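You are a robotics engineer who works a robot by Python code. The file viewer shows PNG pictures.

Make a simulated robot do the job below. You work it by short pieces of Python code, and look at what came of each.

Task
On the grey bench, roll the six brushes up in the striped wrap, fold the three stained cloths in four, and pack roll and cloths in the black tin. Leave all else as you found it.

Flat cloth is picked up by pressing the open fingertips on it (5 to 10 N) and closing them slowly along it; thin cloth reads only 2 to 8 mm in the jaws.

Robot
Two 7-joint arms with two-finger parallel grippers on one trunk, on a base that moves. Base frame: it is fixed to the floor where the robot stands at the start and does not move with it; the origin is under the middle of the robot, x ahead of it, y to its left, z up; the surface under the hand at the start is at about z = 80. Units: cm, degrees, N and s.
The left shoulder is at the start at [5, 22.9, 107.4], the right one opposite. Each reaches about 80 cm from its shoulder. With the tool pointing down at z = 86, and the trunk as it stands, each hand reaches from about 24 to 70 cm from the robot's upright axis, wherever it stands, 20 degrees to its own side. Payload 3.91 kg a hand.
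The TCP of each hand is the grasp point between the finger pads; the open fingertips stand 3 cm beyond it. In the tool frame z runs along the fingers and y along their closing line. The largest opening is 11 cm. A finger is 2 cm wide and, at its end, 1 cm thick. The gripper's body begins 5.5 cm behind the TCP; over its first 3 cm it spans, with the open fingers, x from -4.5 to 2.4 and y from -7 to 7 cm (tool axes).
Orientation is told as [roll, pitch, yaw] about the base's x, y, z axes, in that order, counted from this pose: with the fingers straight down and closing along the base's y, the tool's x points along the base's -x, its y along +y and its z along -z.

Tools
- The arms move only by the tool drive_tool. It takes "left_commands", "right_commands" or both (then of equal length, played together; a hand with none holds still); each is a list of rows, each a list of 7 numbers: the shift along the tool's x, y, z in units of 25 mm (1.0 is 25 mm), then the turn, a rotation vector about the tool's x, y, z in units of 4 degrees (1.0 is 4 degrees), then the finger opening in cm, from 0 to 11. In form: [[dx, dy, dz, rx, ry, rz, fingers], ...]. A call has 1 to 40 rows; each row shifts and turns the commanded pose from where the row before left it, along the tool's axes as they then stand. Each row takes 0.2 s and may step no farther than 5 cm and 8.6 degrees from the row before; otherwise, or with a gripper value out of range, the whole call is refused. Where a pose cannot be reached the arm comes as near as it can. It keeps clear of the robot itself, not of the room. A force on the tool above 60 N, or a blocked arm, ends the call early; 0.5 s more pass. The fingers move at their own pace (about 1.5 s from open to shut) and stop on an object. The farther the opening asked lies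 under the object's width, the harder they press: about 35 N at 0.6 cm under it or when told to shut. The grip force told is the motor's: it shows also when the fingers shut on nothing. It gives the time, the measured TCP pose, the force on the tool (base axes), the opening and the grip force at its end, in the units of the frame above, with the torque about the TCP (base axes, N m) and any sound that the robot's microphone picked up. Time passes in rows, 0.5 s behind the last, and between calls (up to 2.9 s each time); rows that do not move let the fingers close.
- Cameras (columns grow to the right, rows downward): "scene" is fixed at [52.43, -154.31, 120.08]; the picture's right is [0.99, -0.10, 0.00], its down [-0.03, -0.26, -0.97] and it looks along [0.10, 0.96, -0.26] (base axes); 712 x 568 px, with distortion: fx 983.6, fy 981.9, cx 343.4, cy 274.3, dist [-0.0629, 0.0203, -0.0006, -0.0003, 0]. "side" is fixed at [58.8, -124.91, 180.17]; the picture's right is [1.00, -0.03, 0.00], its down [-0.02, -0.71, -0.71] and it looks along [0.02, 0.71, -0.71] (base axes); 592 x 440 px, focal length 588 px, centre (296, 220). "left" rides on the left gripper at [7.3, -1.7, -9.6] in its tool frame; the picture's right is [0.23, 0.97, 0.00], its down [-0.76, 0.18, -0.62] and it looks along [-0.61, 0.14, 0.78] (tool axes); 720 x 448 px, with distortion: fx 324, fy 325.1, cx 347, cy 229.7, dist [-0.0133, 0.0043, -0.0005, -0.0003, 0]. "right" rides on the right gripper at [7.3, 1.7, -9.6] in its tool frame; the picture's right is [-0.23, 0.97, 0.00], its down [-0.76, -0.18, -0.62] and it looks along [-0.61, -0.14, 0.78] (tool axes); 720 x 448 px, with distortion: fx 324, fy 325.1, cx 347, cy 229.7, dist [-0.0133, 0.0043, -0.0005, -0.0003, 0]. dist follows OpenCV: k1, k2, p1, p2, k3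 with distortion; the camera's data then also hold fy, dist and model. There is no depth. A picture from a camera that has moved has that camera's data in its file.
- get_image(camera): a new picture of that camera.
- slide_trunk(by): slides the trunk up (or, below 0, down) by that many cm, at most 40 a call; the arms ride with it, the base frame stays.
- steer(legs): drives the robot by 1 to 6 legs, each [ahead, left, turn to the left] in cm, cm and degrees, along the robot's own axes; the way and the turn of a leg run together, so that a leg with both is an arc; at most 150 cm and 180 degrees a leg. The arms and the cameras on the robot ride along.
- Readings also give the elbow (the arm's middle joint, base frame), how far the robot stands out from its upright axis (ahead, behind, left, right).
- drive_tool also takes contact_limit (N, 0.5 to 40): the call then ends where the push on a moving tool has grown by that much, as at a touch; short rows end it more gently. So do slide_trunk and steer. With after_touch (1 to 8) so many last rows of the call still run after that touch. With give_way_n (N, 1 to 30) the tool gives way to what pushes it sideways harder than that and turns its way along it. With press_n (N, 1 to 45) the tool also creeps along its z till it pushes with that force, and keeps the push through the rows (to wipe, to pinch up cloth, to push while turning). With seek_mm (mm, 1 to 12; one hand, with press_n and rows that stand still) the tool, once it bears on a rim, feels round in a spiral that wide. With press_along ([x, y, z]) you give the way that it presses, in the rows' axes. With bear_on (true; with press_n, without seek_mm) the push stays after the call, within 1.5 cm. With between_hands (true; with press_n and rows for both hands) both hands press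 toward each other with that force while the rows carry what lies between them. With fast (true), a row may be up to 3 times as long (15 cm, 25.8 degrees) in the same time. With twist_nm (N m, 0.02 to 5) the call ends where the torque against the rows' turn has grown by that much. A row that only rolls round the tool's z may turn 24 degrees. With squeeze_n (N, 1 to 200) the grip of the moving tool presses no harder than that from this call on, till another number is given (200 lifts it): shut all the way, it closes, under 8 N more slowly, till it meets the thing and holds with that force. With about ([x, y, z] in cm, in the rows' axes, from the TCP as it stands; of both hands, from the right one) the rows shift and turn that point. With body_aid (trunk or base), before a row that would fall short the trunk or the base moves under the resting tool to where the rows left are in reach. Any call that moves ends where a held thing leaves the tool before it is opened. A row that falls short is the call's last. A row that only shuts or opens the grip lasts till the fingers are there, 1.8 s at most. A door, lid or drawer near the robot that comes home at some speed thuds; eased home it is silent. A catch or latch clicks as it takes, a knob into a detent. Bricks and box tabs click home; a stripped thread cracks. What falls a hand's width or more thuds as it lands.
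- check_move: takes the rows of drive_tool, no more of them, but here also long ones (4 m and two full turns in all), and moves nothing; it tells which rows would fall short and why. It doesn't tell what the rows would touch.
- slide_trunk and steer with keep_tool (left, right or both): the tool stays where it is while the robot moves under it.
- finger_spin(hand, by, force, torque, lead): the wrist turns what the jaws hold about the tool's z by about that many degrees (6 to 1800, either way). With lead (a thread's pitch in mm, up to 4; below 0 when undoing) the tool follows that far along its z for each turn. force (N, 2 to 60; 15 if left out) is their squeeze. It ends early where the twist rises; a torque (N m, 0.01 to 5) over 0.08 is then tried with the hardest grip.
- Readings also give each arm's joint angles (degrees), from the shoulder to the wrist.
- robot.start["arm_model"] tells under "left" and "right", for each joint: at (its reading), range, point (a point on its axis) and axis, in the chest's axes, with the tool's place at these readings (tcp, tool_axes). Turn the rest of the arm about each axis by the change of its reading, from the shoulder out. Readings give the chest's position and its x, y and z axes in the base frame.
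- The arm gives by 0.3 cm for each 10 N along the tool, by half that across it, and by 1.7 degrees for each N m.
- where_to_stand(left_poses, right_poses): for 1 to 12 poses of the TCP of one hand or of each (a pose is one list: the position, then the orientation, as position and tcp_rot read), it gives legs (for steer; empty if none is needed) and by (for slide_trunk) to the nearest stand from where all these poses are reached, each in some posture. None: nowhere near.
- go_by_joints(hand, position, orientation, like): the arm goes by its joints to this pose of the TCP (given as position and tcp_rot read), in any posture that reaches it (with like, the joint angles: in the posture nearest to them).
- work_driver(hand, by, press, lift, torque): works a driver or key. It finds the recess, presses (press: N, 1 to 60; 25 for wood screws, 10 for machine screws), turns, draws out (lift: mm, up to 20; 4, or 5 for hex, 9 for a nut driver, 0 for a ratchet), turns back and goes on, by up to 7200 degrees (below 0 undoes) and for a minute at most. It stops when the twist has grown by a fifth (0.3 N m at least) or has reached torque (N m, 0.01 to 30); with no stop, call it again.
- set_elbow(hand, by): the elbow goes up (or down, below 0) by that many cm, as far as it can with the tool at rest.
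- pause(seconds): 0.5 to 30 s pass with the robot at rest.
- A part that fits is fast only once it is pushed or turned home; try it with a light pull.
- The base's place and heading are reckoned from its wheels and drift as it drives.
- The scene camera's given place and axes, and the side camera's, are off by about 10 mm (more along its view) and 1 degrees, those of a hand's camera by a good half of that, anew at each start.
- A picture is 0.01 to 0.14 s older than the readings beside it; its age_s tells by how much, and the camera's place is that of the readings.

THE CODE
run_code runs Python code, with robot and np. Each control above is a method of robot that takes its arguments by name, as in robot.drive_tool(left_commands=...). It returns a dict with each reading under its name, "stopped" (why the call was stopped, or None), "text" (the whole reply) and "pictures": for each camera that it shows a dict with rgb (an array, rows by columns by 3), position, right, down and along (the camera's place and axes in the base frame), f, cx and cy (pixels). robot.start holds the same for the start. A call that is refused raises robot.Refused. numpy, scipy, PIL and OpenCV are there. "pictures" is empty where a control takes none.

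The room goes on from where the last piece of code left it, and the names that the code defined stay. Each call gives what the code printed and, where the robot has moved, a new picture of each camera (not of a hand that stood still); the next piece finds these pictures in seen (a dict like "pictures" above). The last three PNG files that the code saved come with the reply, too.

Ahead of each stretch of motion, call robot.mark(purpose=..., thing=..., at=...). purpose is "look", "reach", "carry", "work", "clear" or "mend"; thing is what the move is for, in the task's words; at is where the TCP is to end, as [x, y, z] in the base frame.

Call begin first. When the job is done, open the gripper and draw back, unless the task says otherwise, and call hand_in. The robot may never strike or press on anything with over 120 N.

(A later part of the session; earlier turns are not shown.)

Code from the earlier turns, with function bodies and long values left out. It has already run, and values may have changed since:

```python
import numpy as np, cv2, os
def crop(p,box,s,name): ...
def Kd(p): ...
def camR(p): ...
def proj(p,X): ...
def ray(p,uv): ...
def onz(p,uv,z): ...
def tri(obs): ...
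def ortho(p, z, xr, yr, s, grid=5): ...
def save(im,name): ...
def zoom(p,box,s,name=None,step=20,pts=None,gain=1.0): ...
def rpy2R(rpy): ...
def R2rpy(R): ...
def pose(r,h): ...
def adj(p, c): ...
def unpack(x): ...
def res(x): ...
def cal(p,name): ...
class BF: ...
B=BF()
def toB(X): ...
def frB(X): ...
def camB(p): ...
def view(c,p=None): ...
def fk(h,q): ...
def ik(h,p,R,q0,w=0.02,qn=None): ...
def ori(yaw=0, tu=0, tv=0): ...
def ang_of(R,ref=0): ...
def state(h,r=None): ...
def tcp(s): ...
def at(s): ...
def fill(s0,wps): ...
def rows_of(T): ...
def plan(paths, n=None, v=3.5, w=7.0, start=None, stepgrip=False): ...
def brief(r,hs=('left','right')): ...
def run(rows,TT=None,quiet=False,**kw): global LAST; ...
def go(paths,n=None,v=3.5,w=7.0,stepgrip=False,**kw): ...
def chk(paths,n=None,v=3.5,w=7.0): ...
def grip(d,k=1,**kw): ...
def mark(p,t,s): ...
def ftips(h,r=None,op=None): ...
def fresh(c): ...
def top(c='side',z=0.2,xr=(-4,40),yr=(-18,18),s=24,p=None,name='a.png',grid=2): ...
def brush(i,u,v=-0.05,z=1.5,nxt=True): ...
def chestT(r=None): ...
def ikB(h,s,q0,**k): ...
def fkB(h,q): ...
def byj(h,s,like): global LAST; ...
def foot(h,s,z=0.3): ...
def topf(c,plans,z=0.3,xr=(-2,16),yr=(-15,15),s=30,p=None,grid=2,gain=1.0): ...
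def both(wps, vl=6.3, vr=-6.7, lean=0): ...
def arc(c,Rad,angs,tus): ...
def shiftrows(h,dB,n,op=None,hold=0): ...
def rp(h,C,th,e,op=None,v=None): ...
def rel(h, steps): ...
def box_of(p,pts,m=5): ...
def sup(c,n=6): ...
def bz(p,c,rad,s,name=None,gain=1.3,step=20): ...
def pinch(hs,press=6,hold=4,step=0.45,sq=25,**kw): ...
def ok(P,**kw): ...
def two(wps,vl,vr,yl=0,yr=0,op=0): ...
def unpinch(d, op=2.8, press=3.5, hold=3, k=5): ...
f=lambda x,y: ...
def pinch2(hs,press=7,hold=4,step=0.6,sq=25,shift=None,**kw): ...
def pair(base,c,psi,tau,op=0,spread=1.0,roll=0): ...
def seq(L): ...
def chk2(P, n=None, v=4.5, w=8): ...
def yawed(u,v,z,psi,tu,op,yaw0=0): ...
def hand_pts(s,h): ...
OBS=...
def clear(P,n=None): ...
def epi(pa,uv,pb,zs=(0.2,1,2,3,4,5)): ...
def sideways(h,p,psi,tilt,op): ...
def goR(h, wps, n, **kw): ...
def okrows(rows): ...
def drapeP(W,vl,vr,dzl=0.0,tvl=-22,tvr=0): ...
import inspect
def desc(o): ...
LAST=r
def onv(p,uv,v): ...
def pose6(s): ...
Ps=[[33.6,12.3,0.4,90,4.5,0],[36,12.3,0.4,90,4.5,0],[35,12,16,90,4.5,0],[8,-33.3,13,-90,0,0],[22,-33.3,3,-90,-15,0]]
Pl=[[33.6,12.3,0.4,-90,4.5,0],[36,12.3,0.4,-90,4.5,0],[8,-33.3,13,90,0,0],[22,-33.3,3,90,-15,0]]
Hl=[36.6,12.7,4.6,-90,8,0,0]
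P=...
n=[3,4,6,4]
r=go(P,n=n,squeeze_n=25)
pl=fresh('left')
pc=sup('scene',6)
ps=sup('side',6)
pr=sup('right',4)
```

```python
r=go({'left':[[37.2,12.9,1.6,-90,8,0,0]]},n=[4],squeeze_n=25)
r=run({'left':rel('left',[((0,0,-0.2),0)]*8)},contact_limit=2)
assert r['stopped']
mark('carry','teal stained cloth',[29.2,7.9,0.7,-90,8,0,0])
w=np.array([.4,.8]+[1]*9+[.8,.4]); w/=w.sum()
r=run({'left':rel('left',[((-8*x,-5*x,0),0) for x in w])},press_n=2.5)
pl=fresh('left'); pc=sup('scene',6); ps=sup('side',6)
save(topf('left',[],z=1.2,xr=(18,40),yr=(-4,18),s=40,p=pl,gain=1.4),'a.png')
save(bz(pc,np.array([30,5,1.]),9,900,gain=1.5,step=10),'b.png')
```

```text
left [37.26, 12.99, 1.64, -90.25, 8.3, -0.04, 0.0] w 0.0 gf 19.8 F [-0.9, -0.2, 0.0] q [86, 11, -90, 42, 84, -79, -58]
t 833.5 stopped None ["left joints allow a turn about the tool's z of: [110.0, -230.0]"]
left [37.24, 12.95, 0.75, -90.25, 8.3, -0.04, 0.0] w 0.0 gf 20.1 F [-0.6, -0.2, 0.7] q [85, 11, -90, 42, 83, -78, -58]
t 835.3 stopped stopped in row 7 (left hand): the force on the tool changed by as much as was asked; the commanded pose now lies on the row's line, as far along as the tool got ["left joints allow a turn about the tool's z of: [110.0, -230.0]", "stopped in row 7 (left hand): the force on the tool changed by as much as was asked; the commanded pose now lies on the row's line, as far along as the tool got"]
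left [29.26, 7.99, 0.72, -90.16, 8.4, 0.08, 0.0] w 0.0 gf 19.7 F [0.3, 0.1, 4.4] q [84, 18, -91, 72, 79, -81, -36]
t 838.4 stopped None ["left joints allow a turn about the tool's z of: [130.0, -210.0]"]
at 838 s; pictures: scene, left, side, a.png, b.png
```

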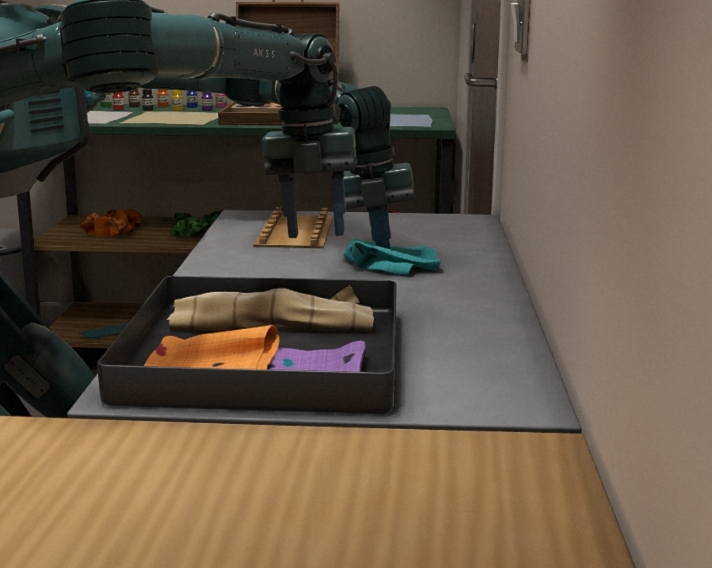

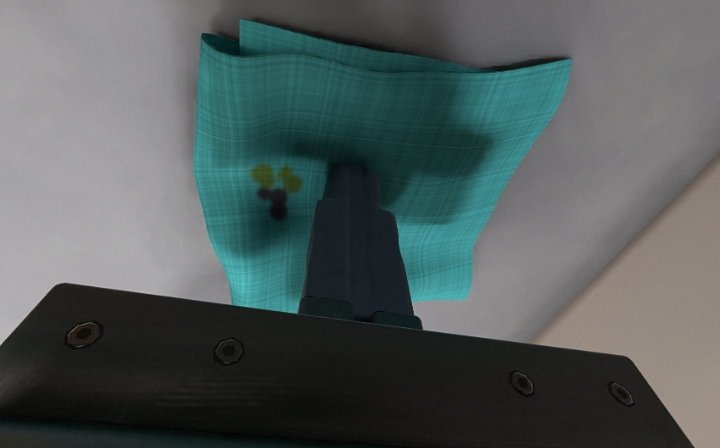

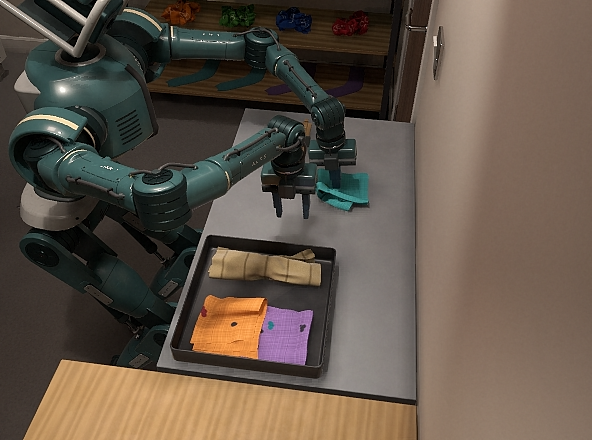

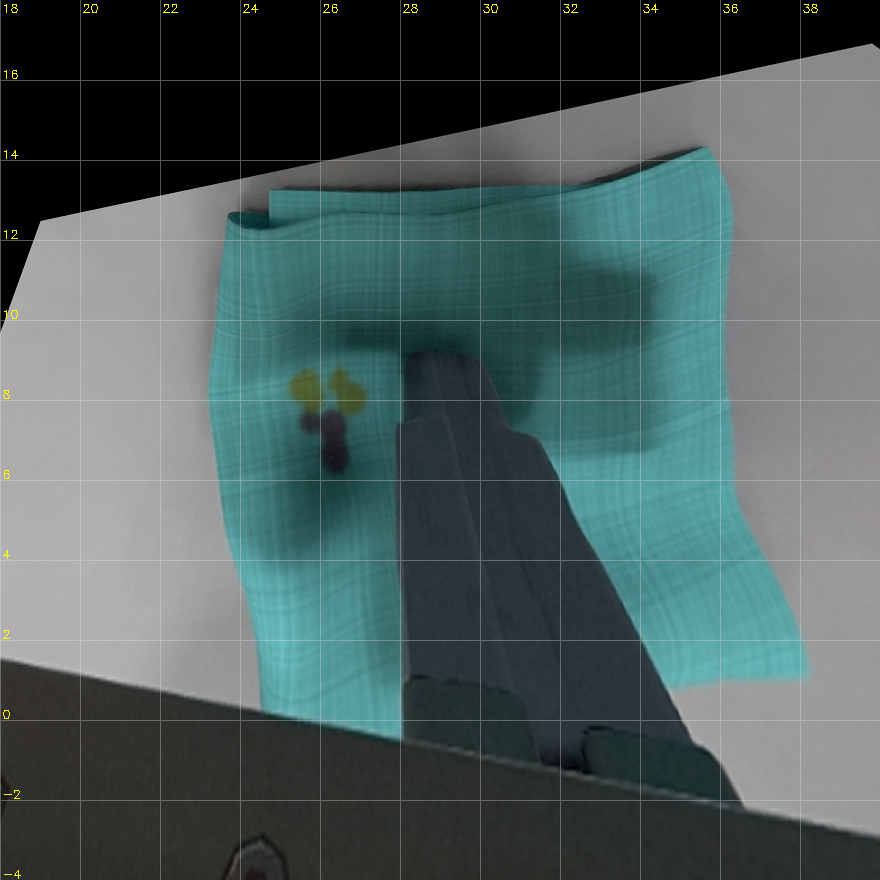

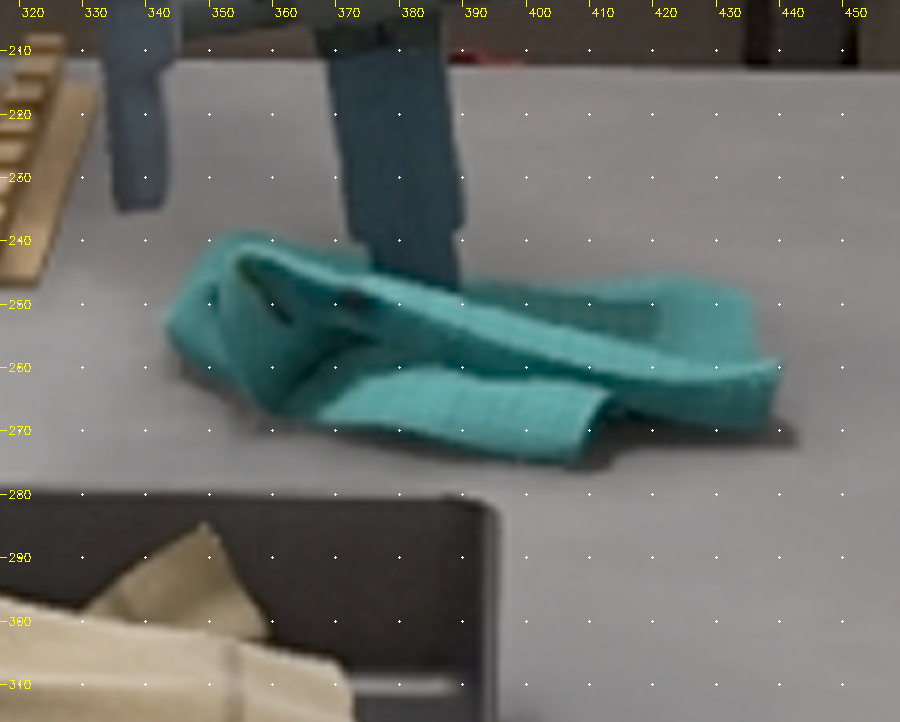

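```python
OBS['teal']=((23.5,37),(-1,14),(0,3.0))
G=[25.2,7,0.4,-90,2.5,0,4.8]
P={'left':[[29,8.1,3.6,-90,8,0,0],[28,15,9,-88,6,-2,1.5],[24,27,15,-84,2,-6,3.5],[21,32,17,-80,0,-8,5]],
   'right':[[21.1,-11.7,9,-90,3.8,0,4.8],[21.8,-9,9,-90,3.6,0,4.8],[24.2,1.5,7.3,-90,3,0,4.8],[25.1,7,4.8,-90,2.5,0,4.8]]}
n=[3,4,5,5]
ok(P,n=n); clear(P,n)
mark('reach','teal stained cloth',G)
r=go(P,n=n,squeeze_n=25)
pr=fresh('right'); pc=sup('scene',6); ps=sup('side',6)
save(topf('right',[G],z=1.2,xr=(18,40),yr=(-4,18),s=40,p=pr,gain=1.4),'a.png')
save(bz(pc,np.array([30,5,1.]),9,900,gain=1.5,step=10),'b.png')
```

```text
17 rows: every row is in reach
{'l:teal': np.float64(0.0), 'l:bench': np.float64(0.57), 'r:teal': np.float64(1.9), 'r:bench': np.float64(4.65)}
left [21.07, 31.93, 16.76, -80.06, -0.1, -8.04, 5.0] w 5.02 gf 0.0 F [-0.6, -0.6, -0.4] q [95, 57, -78, 86, 99, -103, -48]
right [25.13, 6.98, 4.78, -90.15, 2.3, -0.11, 4.8] w 4.81 gf 0.1 F [0.0, -0.1, 0.0] q [95, -6, -102, 54, 100, -82, 150]
t 842.2 stopped None ["left joints allow a turn about the tool's z of: [120.0, -220.0]", "right joints allow a turn about the tool's z of: [20.0, -320.0]"]
at 842 s; pictures: scene, right, left, side, a.png, b.png
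```

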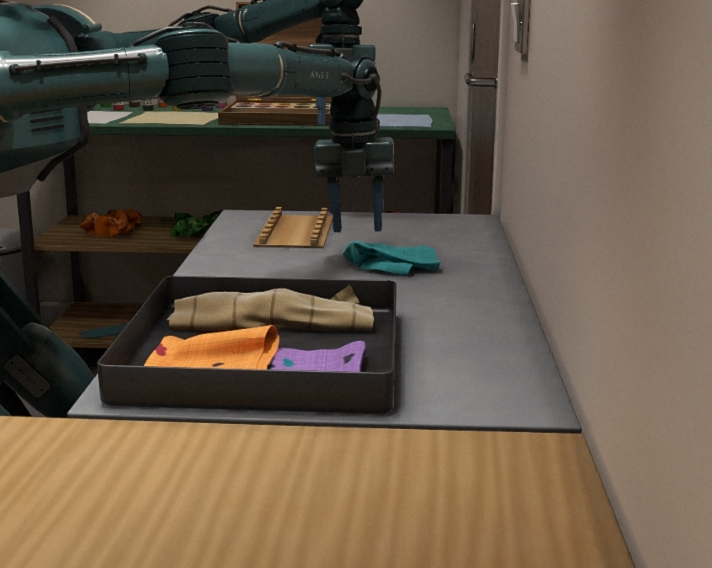

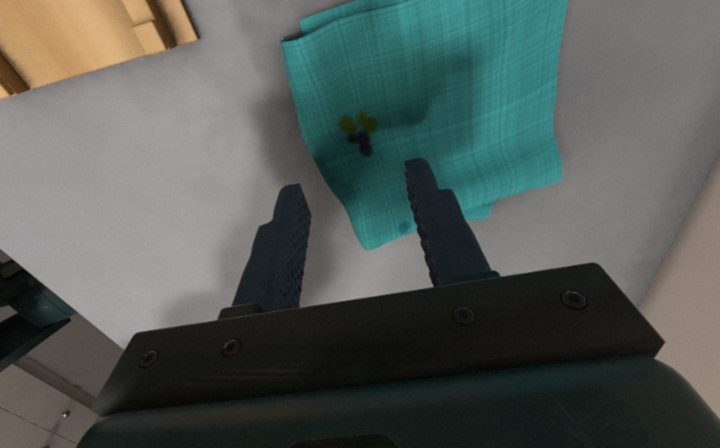

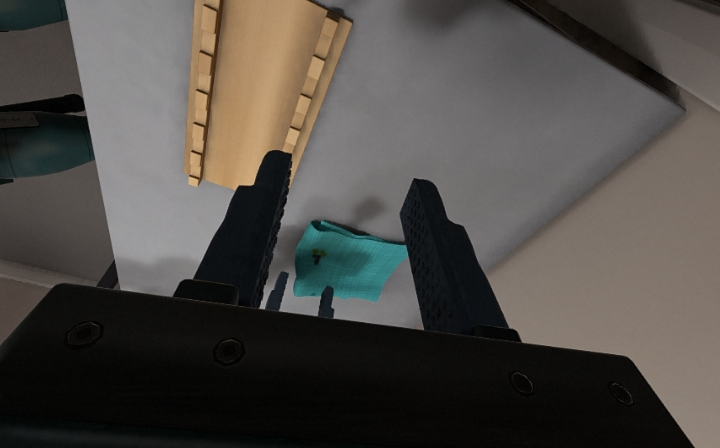

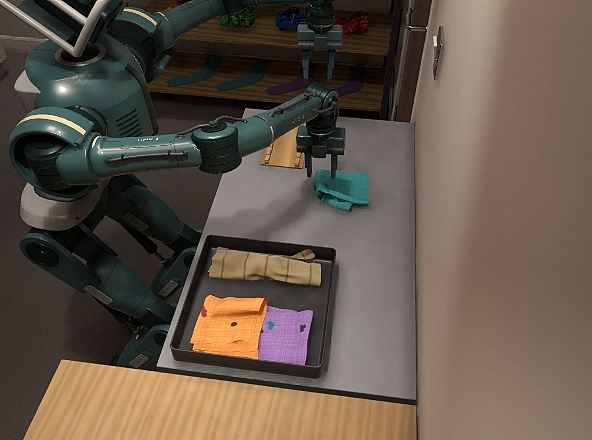

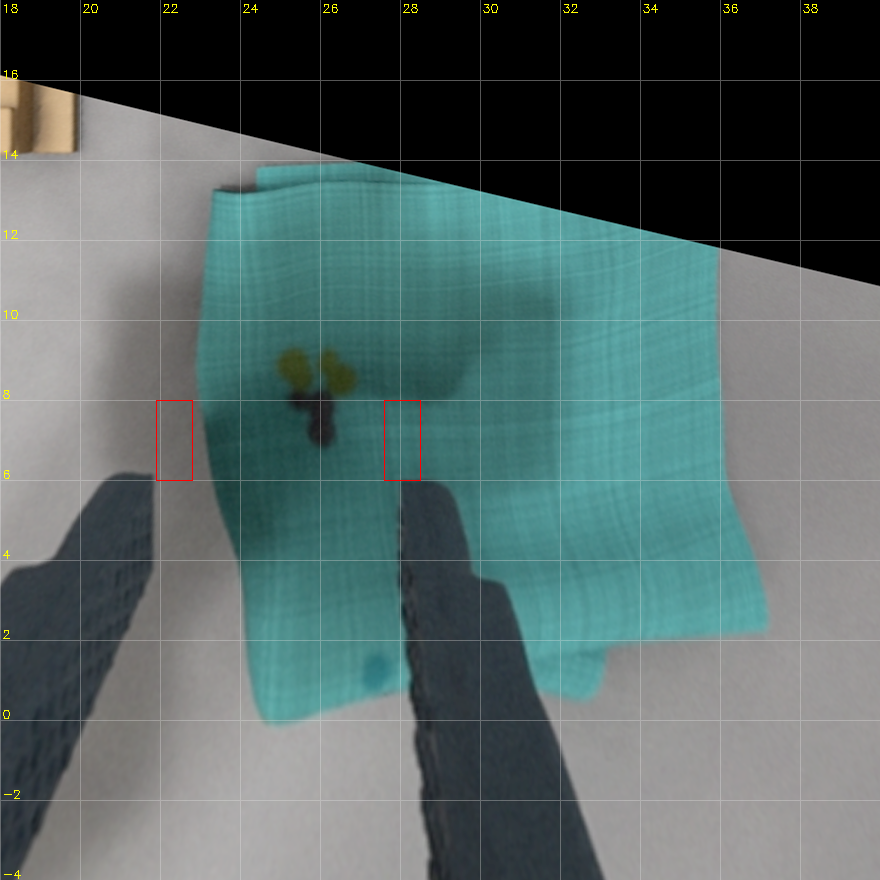

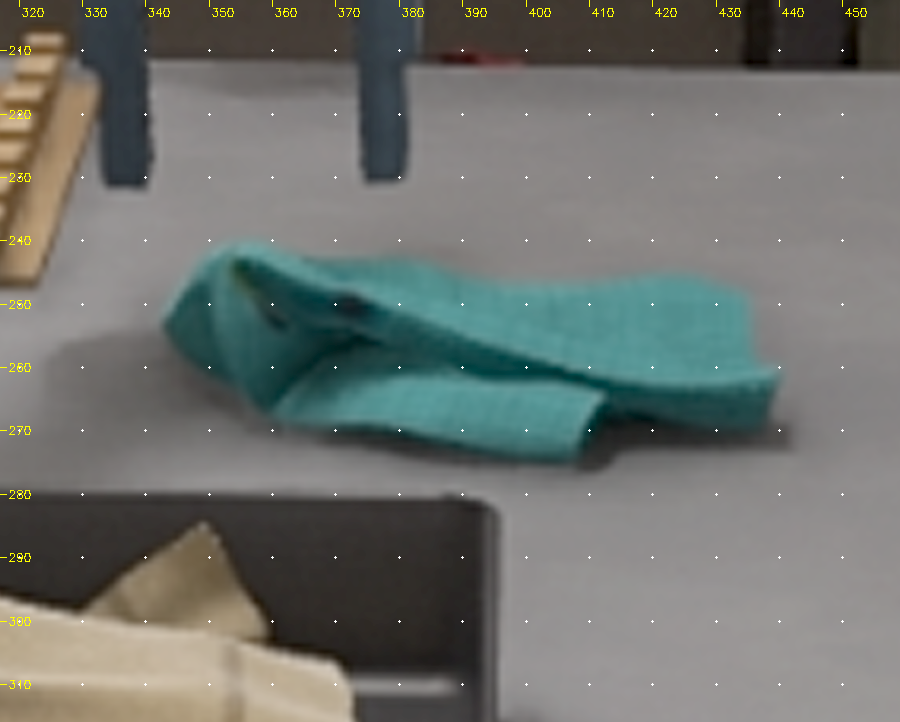

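```python
r=go({'right':[[24.65,7.2,1.0,-90,3,0,4.8]]},n=[5],squeeze_n=25)
r=pinch2(['right'],press=7,hold=5,step=0.45,sq=25,shift={'right':(1,0,0.03)})
pr=fresh('right'); save(zoom(pr,(240,0,600,330),2.6,None,gain=1.6),'a.png')
pc=sup('scene',4); save(bz(pc,np.array([30,5,1.]),9,900,gain=1.5,step=10),'b.png')
pl=fresh('left'); save(zoom(pl,(270,190,430,320),6,None,gain=1.6),'c.png')
```

```text
right [24.68, 7.18, 1.01, -89.75, 3.3, 0.01, 4.8] w 4.81 gf 0.0 F [0.1, 0.0, 0.2] q [92, -6, -104, 56, 97, -78, 152]
t 843.8 stopped None ["right joints allow a turn about the tool's z of: [20.0, -320.0]"]
right [27.05, 7.21, 0.24, -89.86, 3.4, 0.11, 0.0] w 0.35 gf 35.0 F [-1.3, -0.5, 6.2] q [89, -9, -103, 46, 96, -78, 145]
t 847.0 stopped None ["right joints allow a turn about the tool's z of: [30.0, -310.0]"]
at 847 s; pictures: scene, right, side, a.png, b.png, c.png
```

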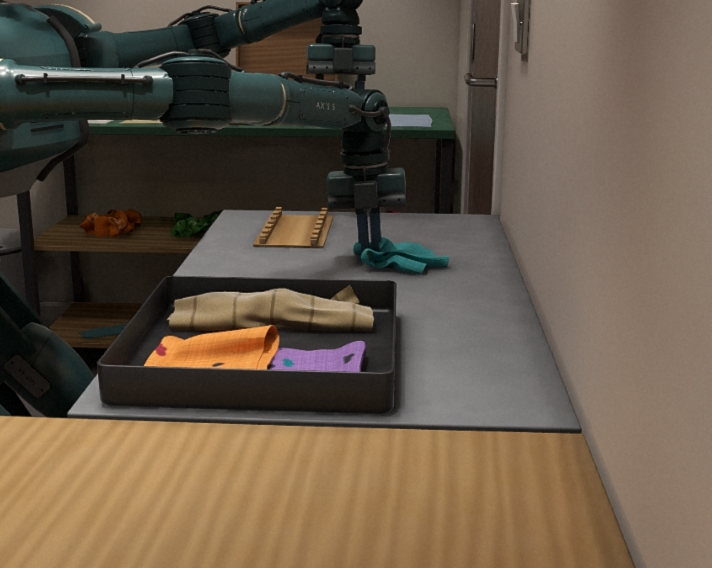

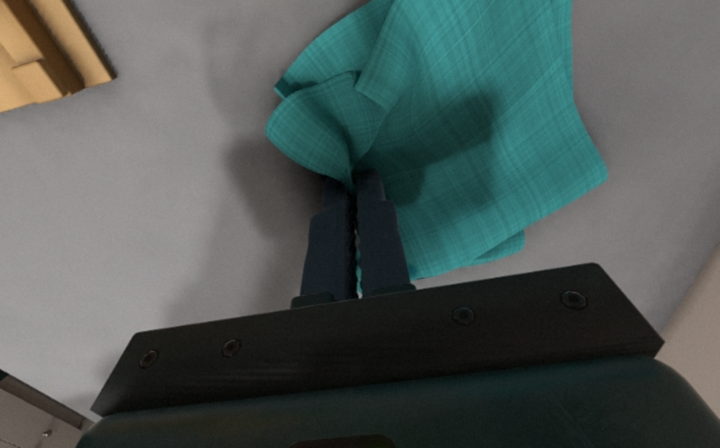

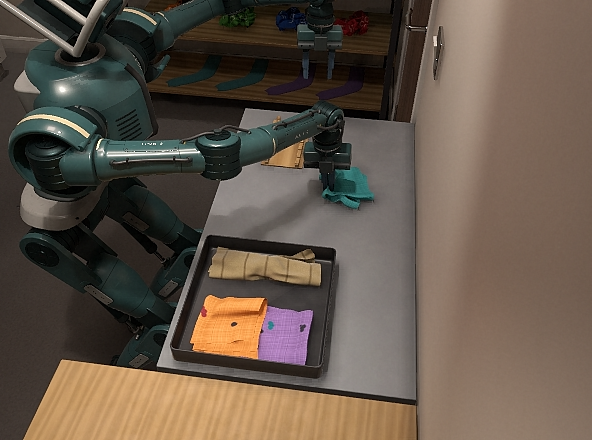

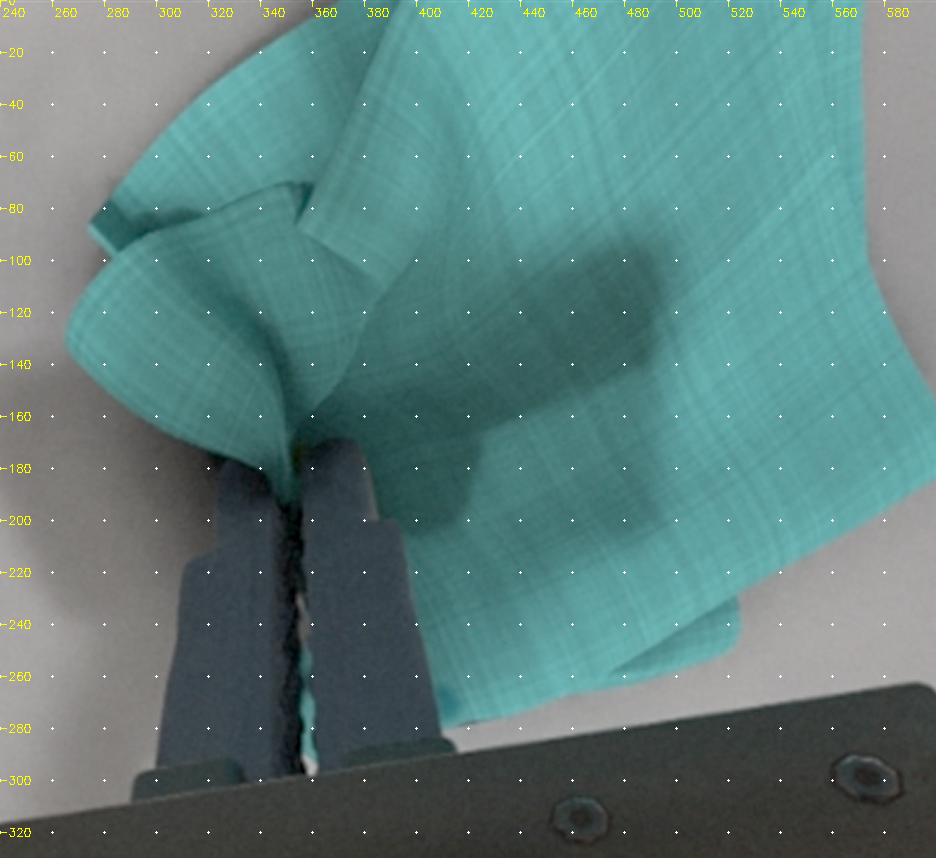

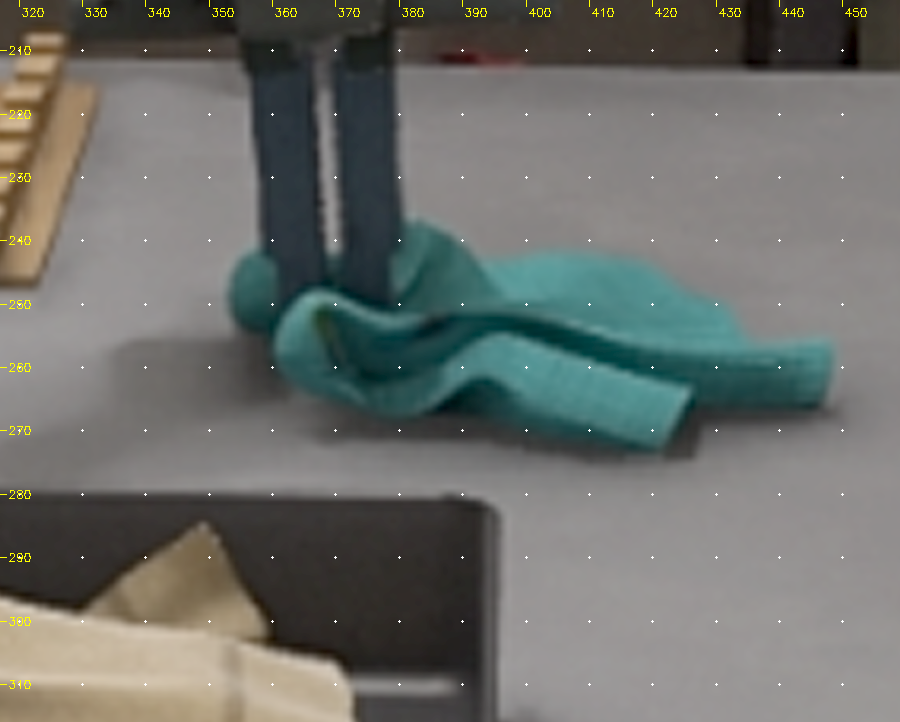

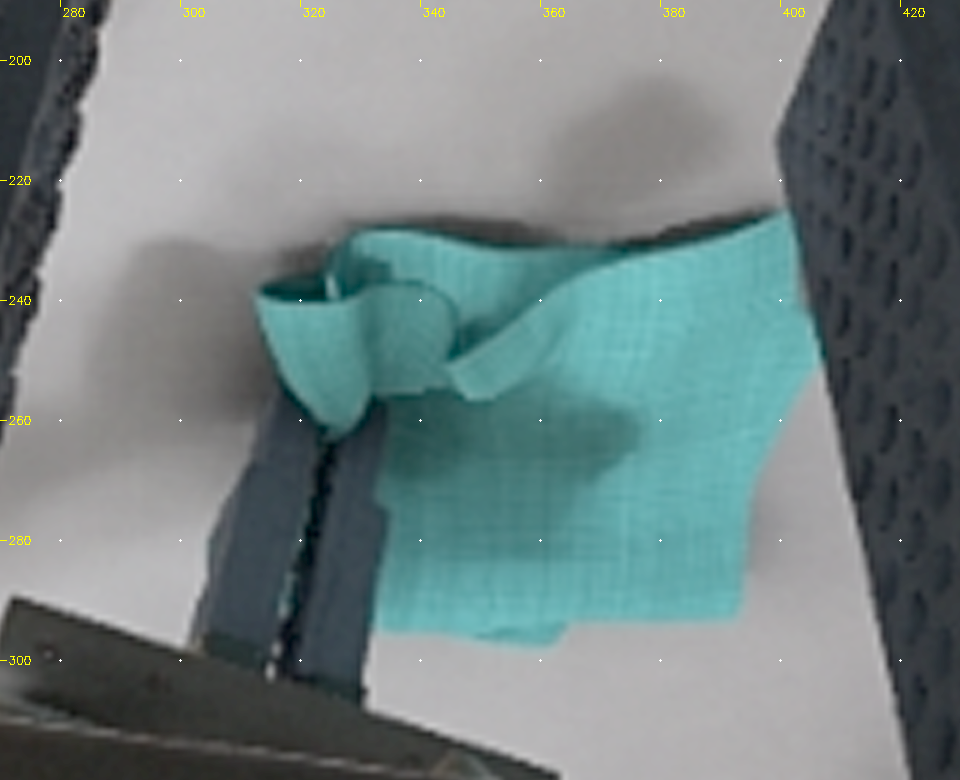

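```python
r=robot.pause(seconds=0.5); print(r['right_grip_width'],r['right_grip_force']); LAST=r
pr=sup('right',6); save(zoom(pr,(250,30,450,220),5,None,gain=1.9),'a.png')
pl=sup('left',10); save(zoom(pl,(300,215,380,275),13,None,gain=1.5,step=10),'b.png')
ps=sup('side',10); save(bz(ps,np.array([30,7,1.]),9,900,gain=1.5,step=10),'c.png')
```

```text
0.38 22.4
at 848 s; pictures: scene, side, a.png, b.png, c.png
```

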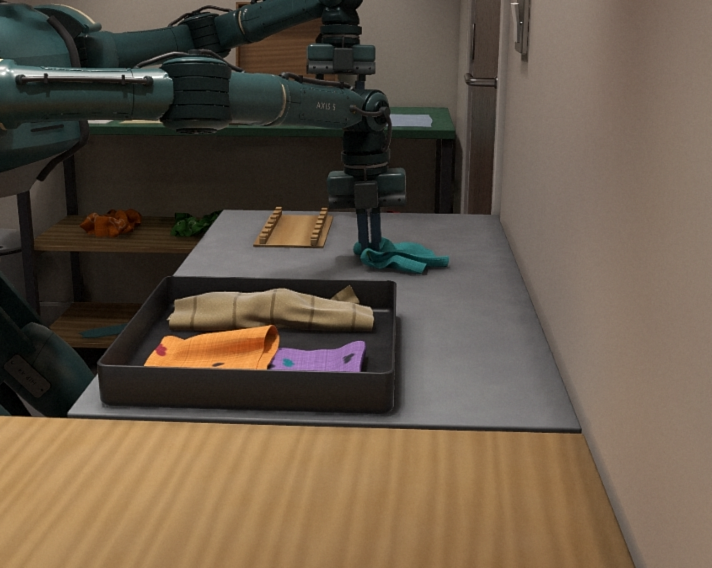

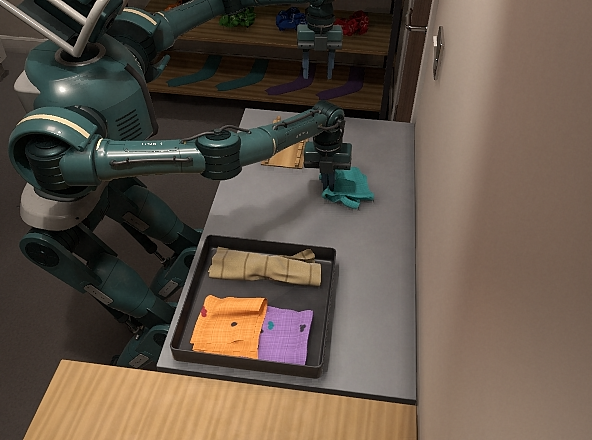

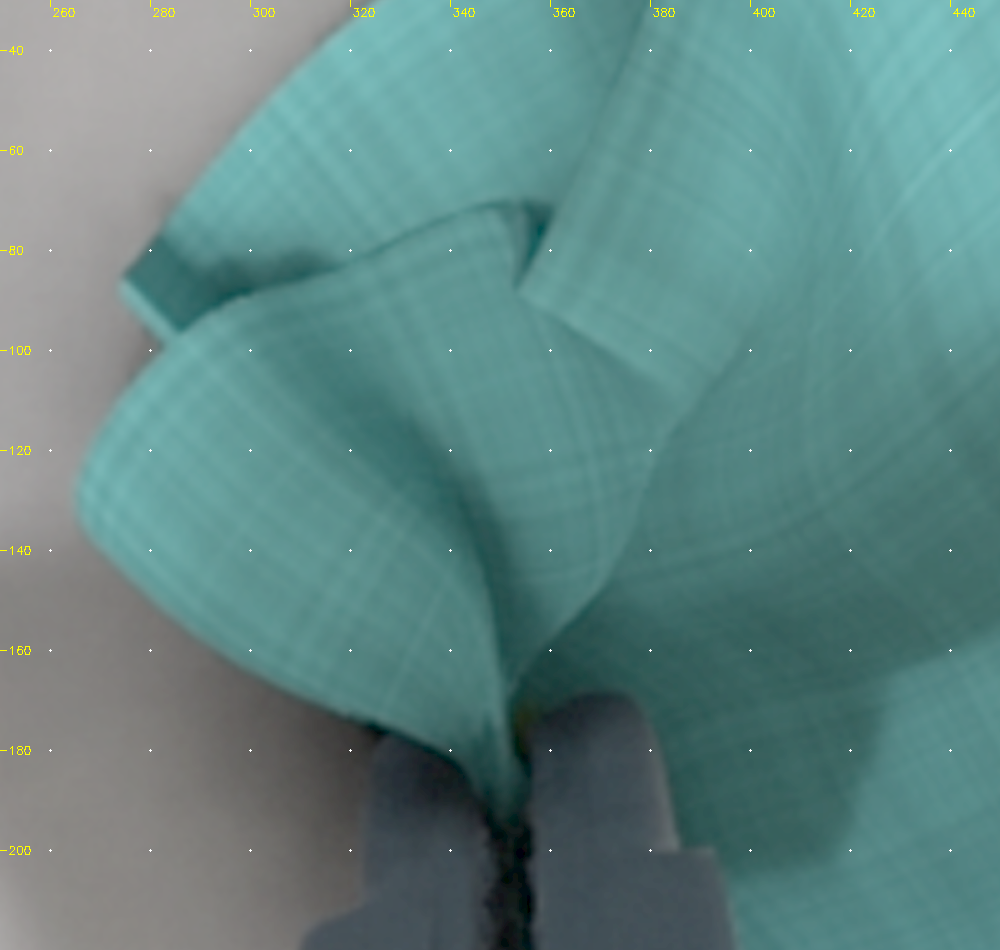

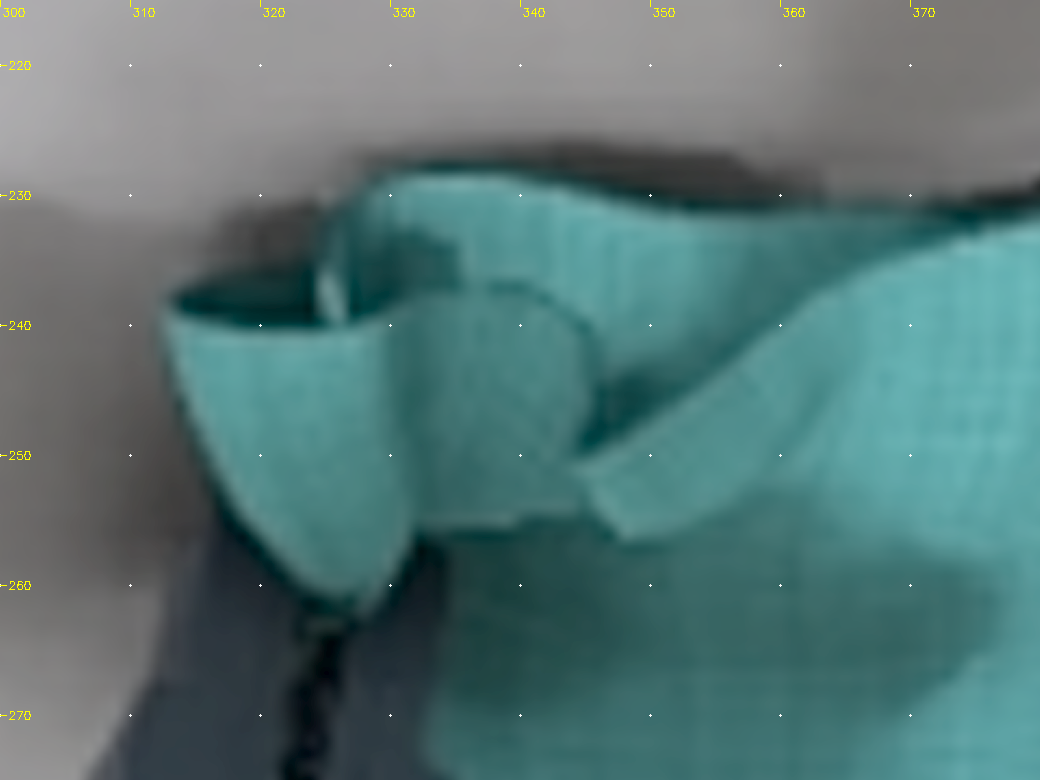

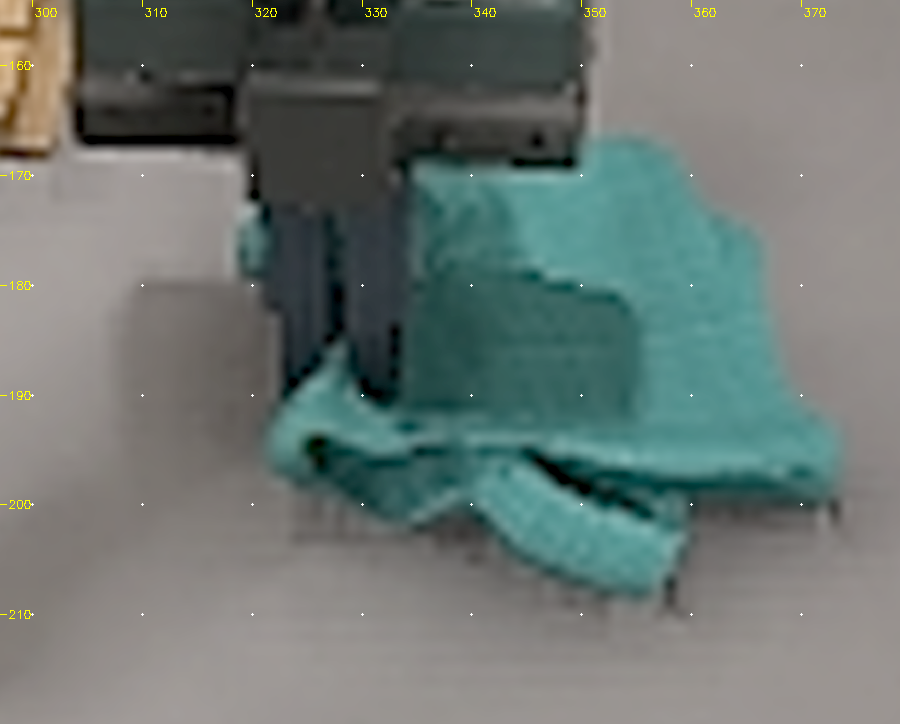

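```python
mark('carry','teal stained cloth',[22,-33.3,3,90,-15,0,0])
P={'right':[[27.0,7.15,2.8,-89,3.4,0,0],[26.8,6.8,7.5,-86,3,0,0]]}
r=go(P,n=[3,5],squeeze_n=25)
pr=sup('right',3); save(zoom(pr,(220,0,560,300),3,None,gain=1.8),'a.png')
pl=sup('left',6); save(zoom(pl,(280,200,420,330),7,None,gain=1.7,step=10),'b.png')
pc=sup('scene',4); save(bz(pc,np.array([29,5,4.]),9,900,gain=1.6,step=10),'c.png')
```

```text
right [26.84, 6.79, 7.14, -85.84, 2.81, -0.1, 0.0] w 0.35 gf 21.2 F [0.0, 0.0, -0.2] q [96, -8, -98, 49, 98, -85, 142]
t 849.6 stopped None ["right joints allow a turn about the tool's z of: [30.0, -310.0]"]
at 850 s; pictures: scene, right, side, a.png, b.png, c.png
```

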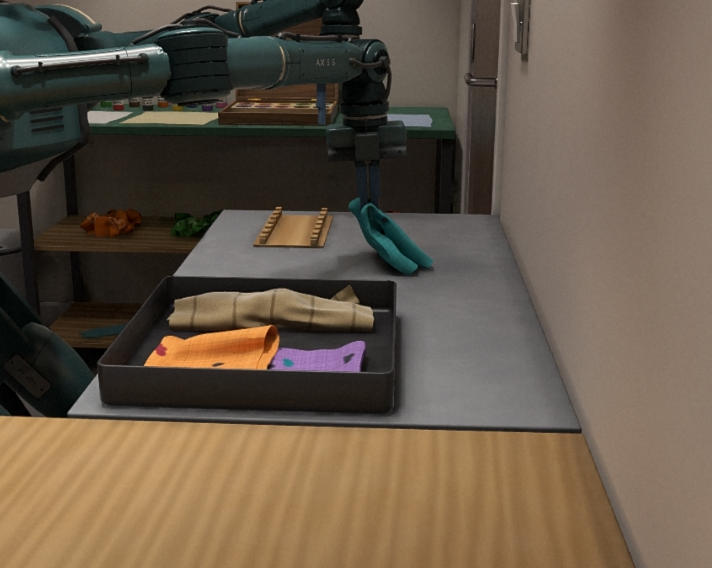

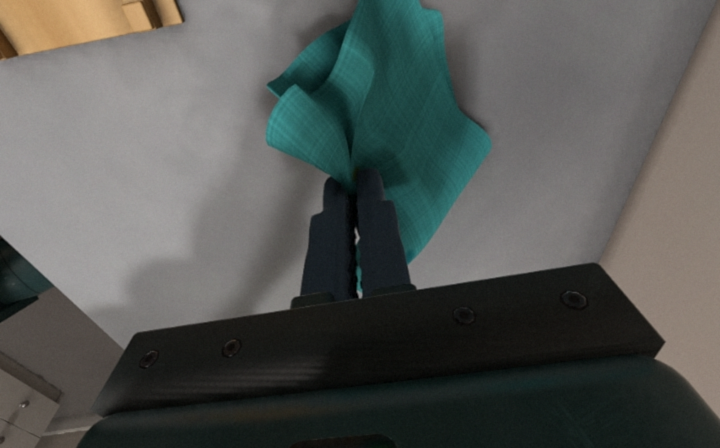

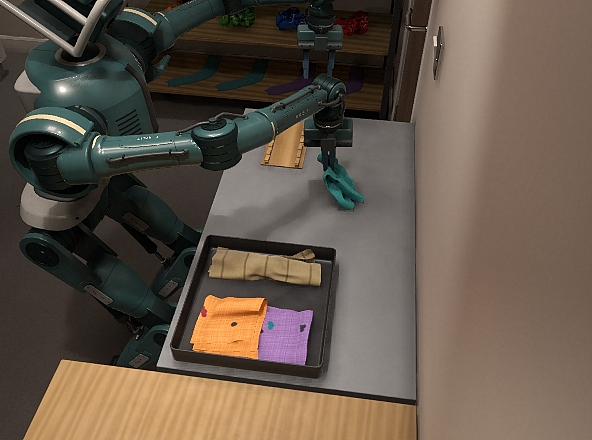

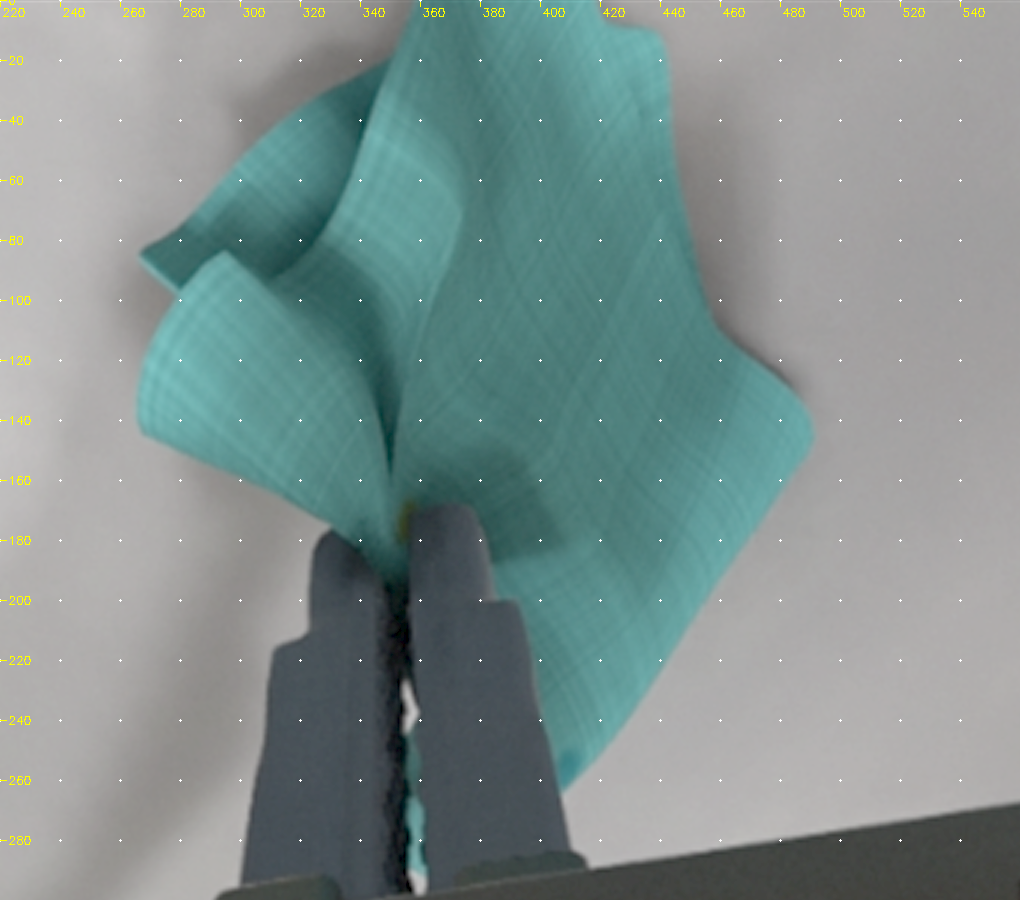

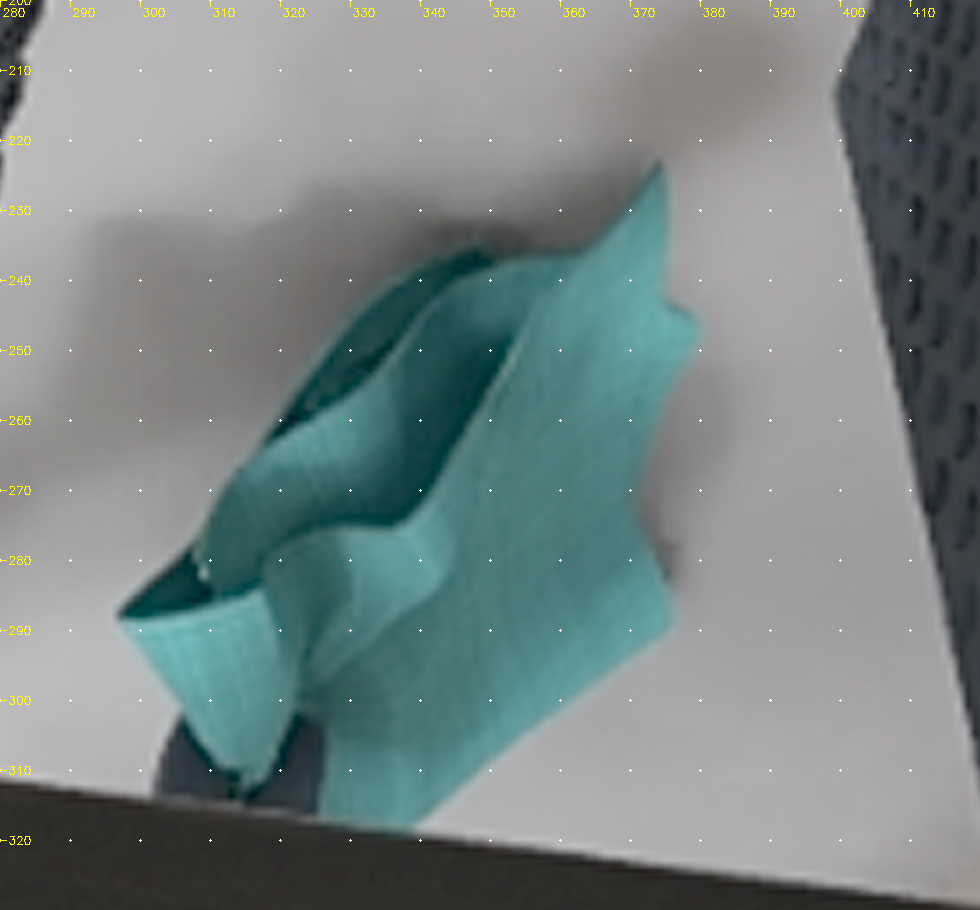

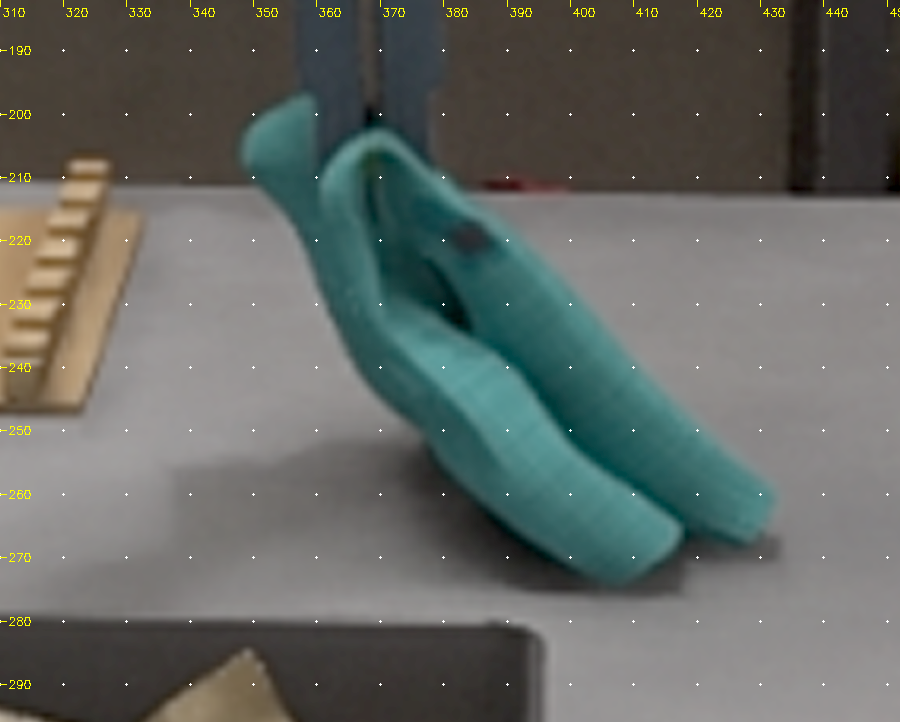

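```python
OBS.pop('teal')
P={'right':[[26.3,5.5,12.5,-76,2,0,0],[23.5,-1.5,17,-42,1,0,0],[15,-19,18,28,0,0,0],[8.8,-31.5,17.6,80,0,0,0],[7.6,-33.2,16,90,-1,0,0]]}
n=[4,6,11,9,4]
ok(P,n=n); clear(P,n)
L={'right':[[10,-33.2,13.8,90,-3,0,0],[15.5,-33.2,11.7,90,-8,0,0],[20.5,-33.2,8.2,90,-13,0,0],[24.3,-33.2,3.6,90,-18,0,0]]}
chk2({'right':P['right']+L['right']+[[26,-33.2,9,90,-12,0,3]]})
r=go(P,n=n,squeeze_n=25)
pr=fresh('right'); pc=sup('scene',4); ps=sup('side',4)
save(bz(pc,np.array([11,-33,9.]),13,900,gain=1.5),'b.png'); save(bz(ps,np.array([11,-33,7.]),14,900,gain=1.4),'c.png')
```

```text
34 rows: every row is in reach
{'r:bench': np.float64(7.09)}
every row is in reach
right [7.53, -33.14, 15.92, 89.95, -0.9, 0.1, 0.0] w 0.35 gf 20.7 F [0.2, 0.0, 0.0] q [99, 76, -80, 119, 102, -106, -44]
t 856.7 stopped None ["right joints allow a turn about the tool's z of: [210.0, -120.0]"]
at 857 s; pictures: scene, right, side, b.png, c.png
```

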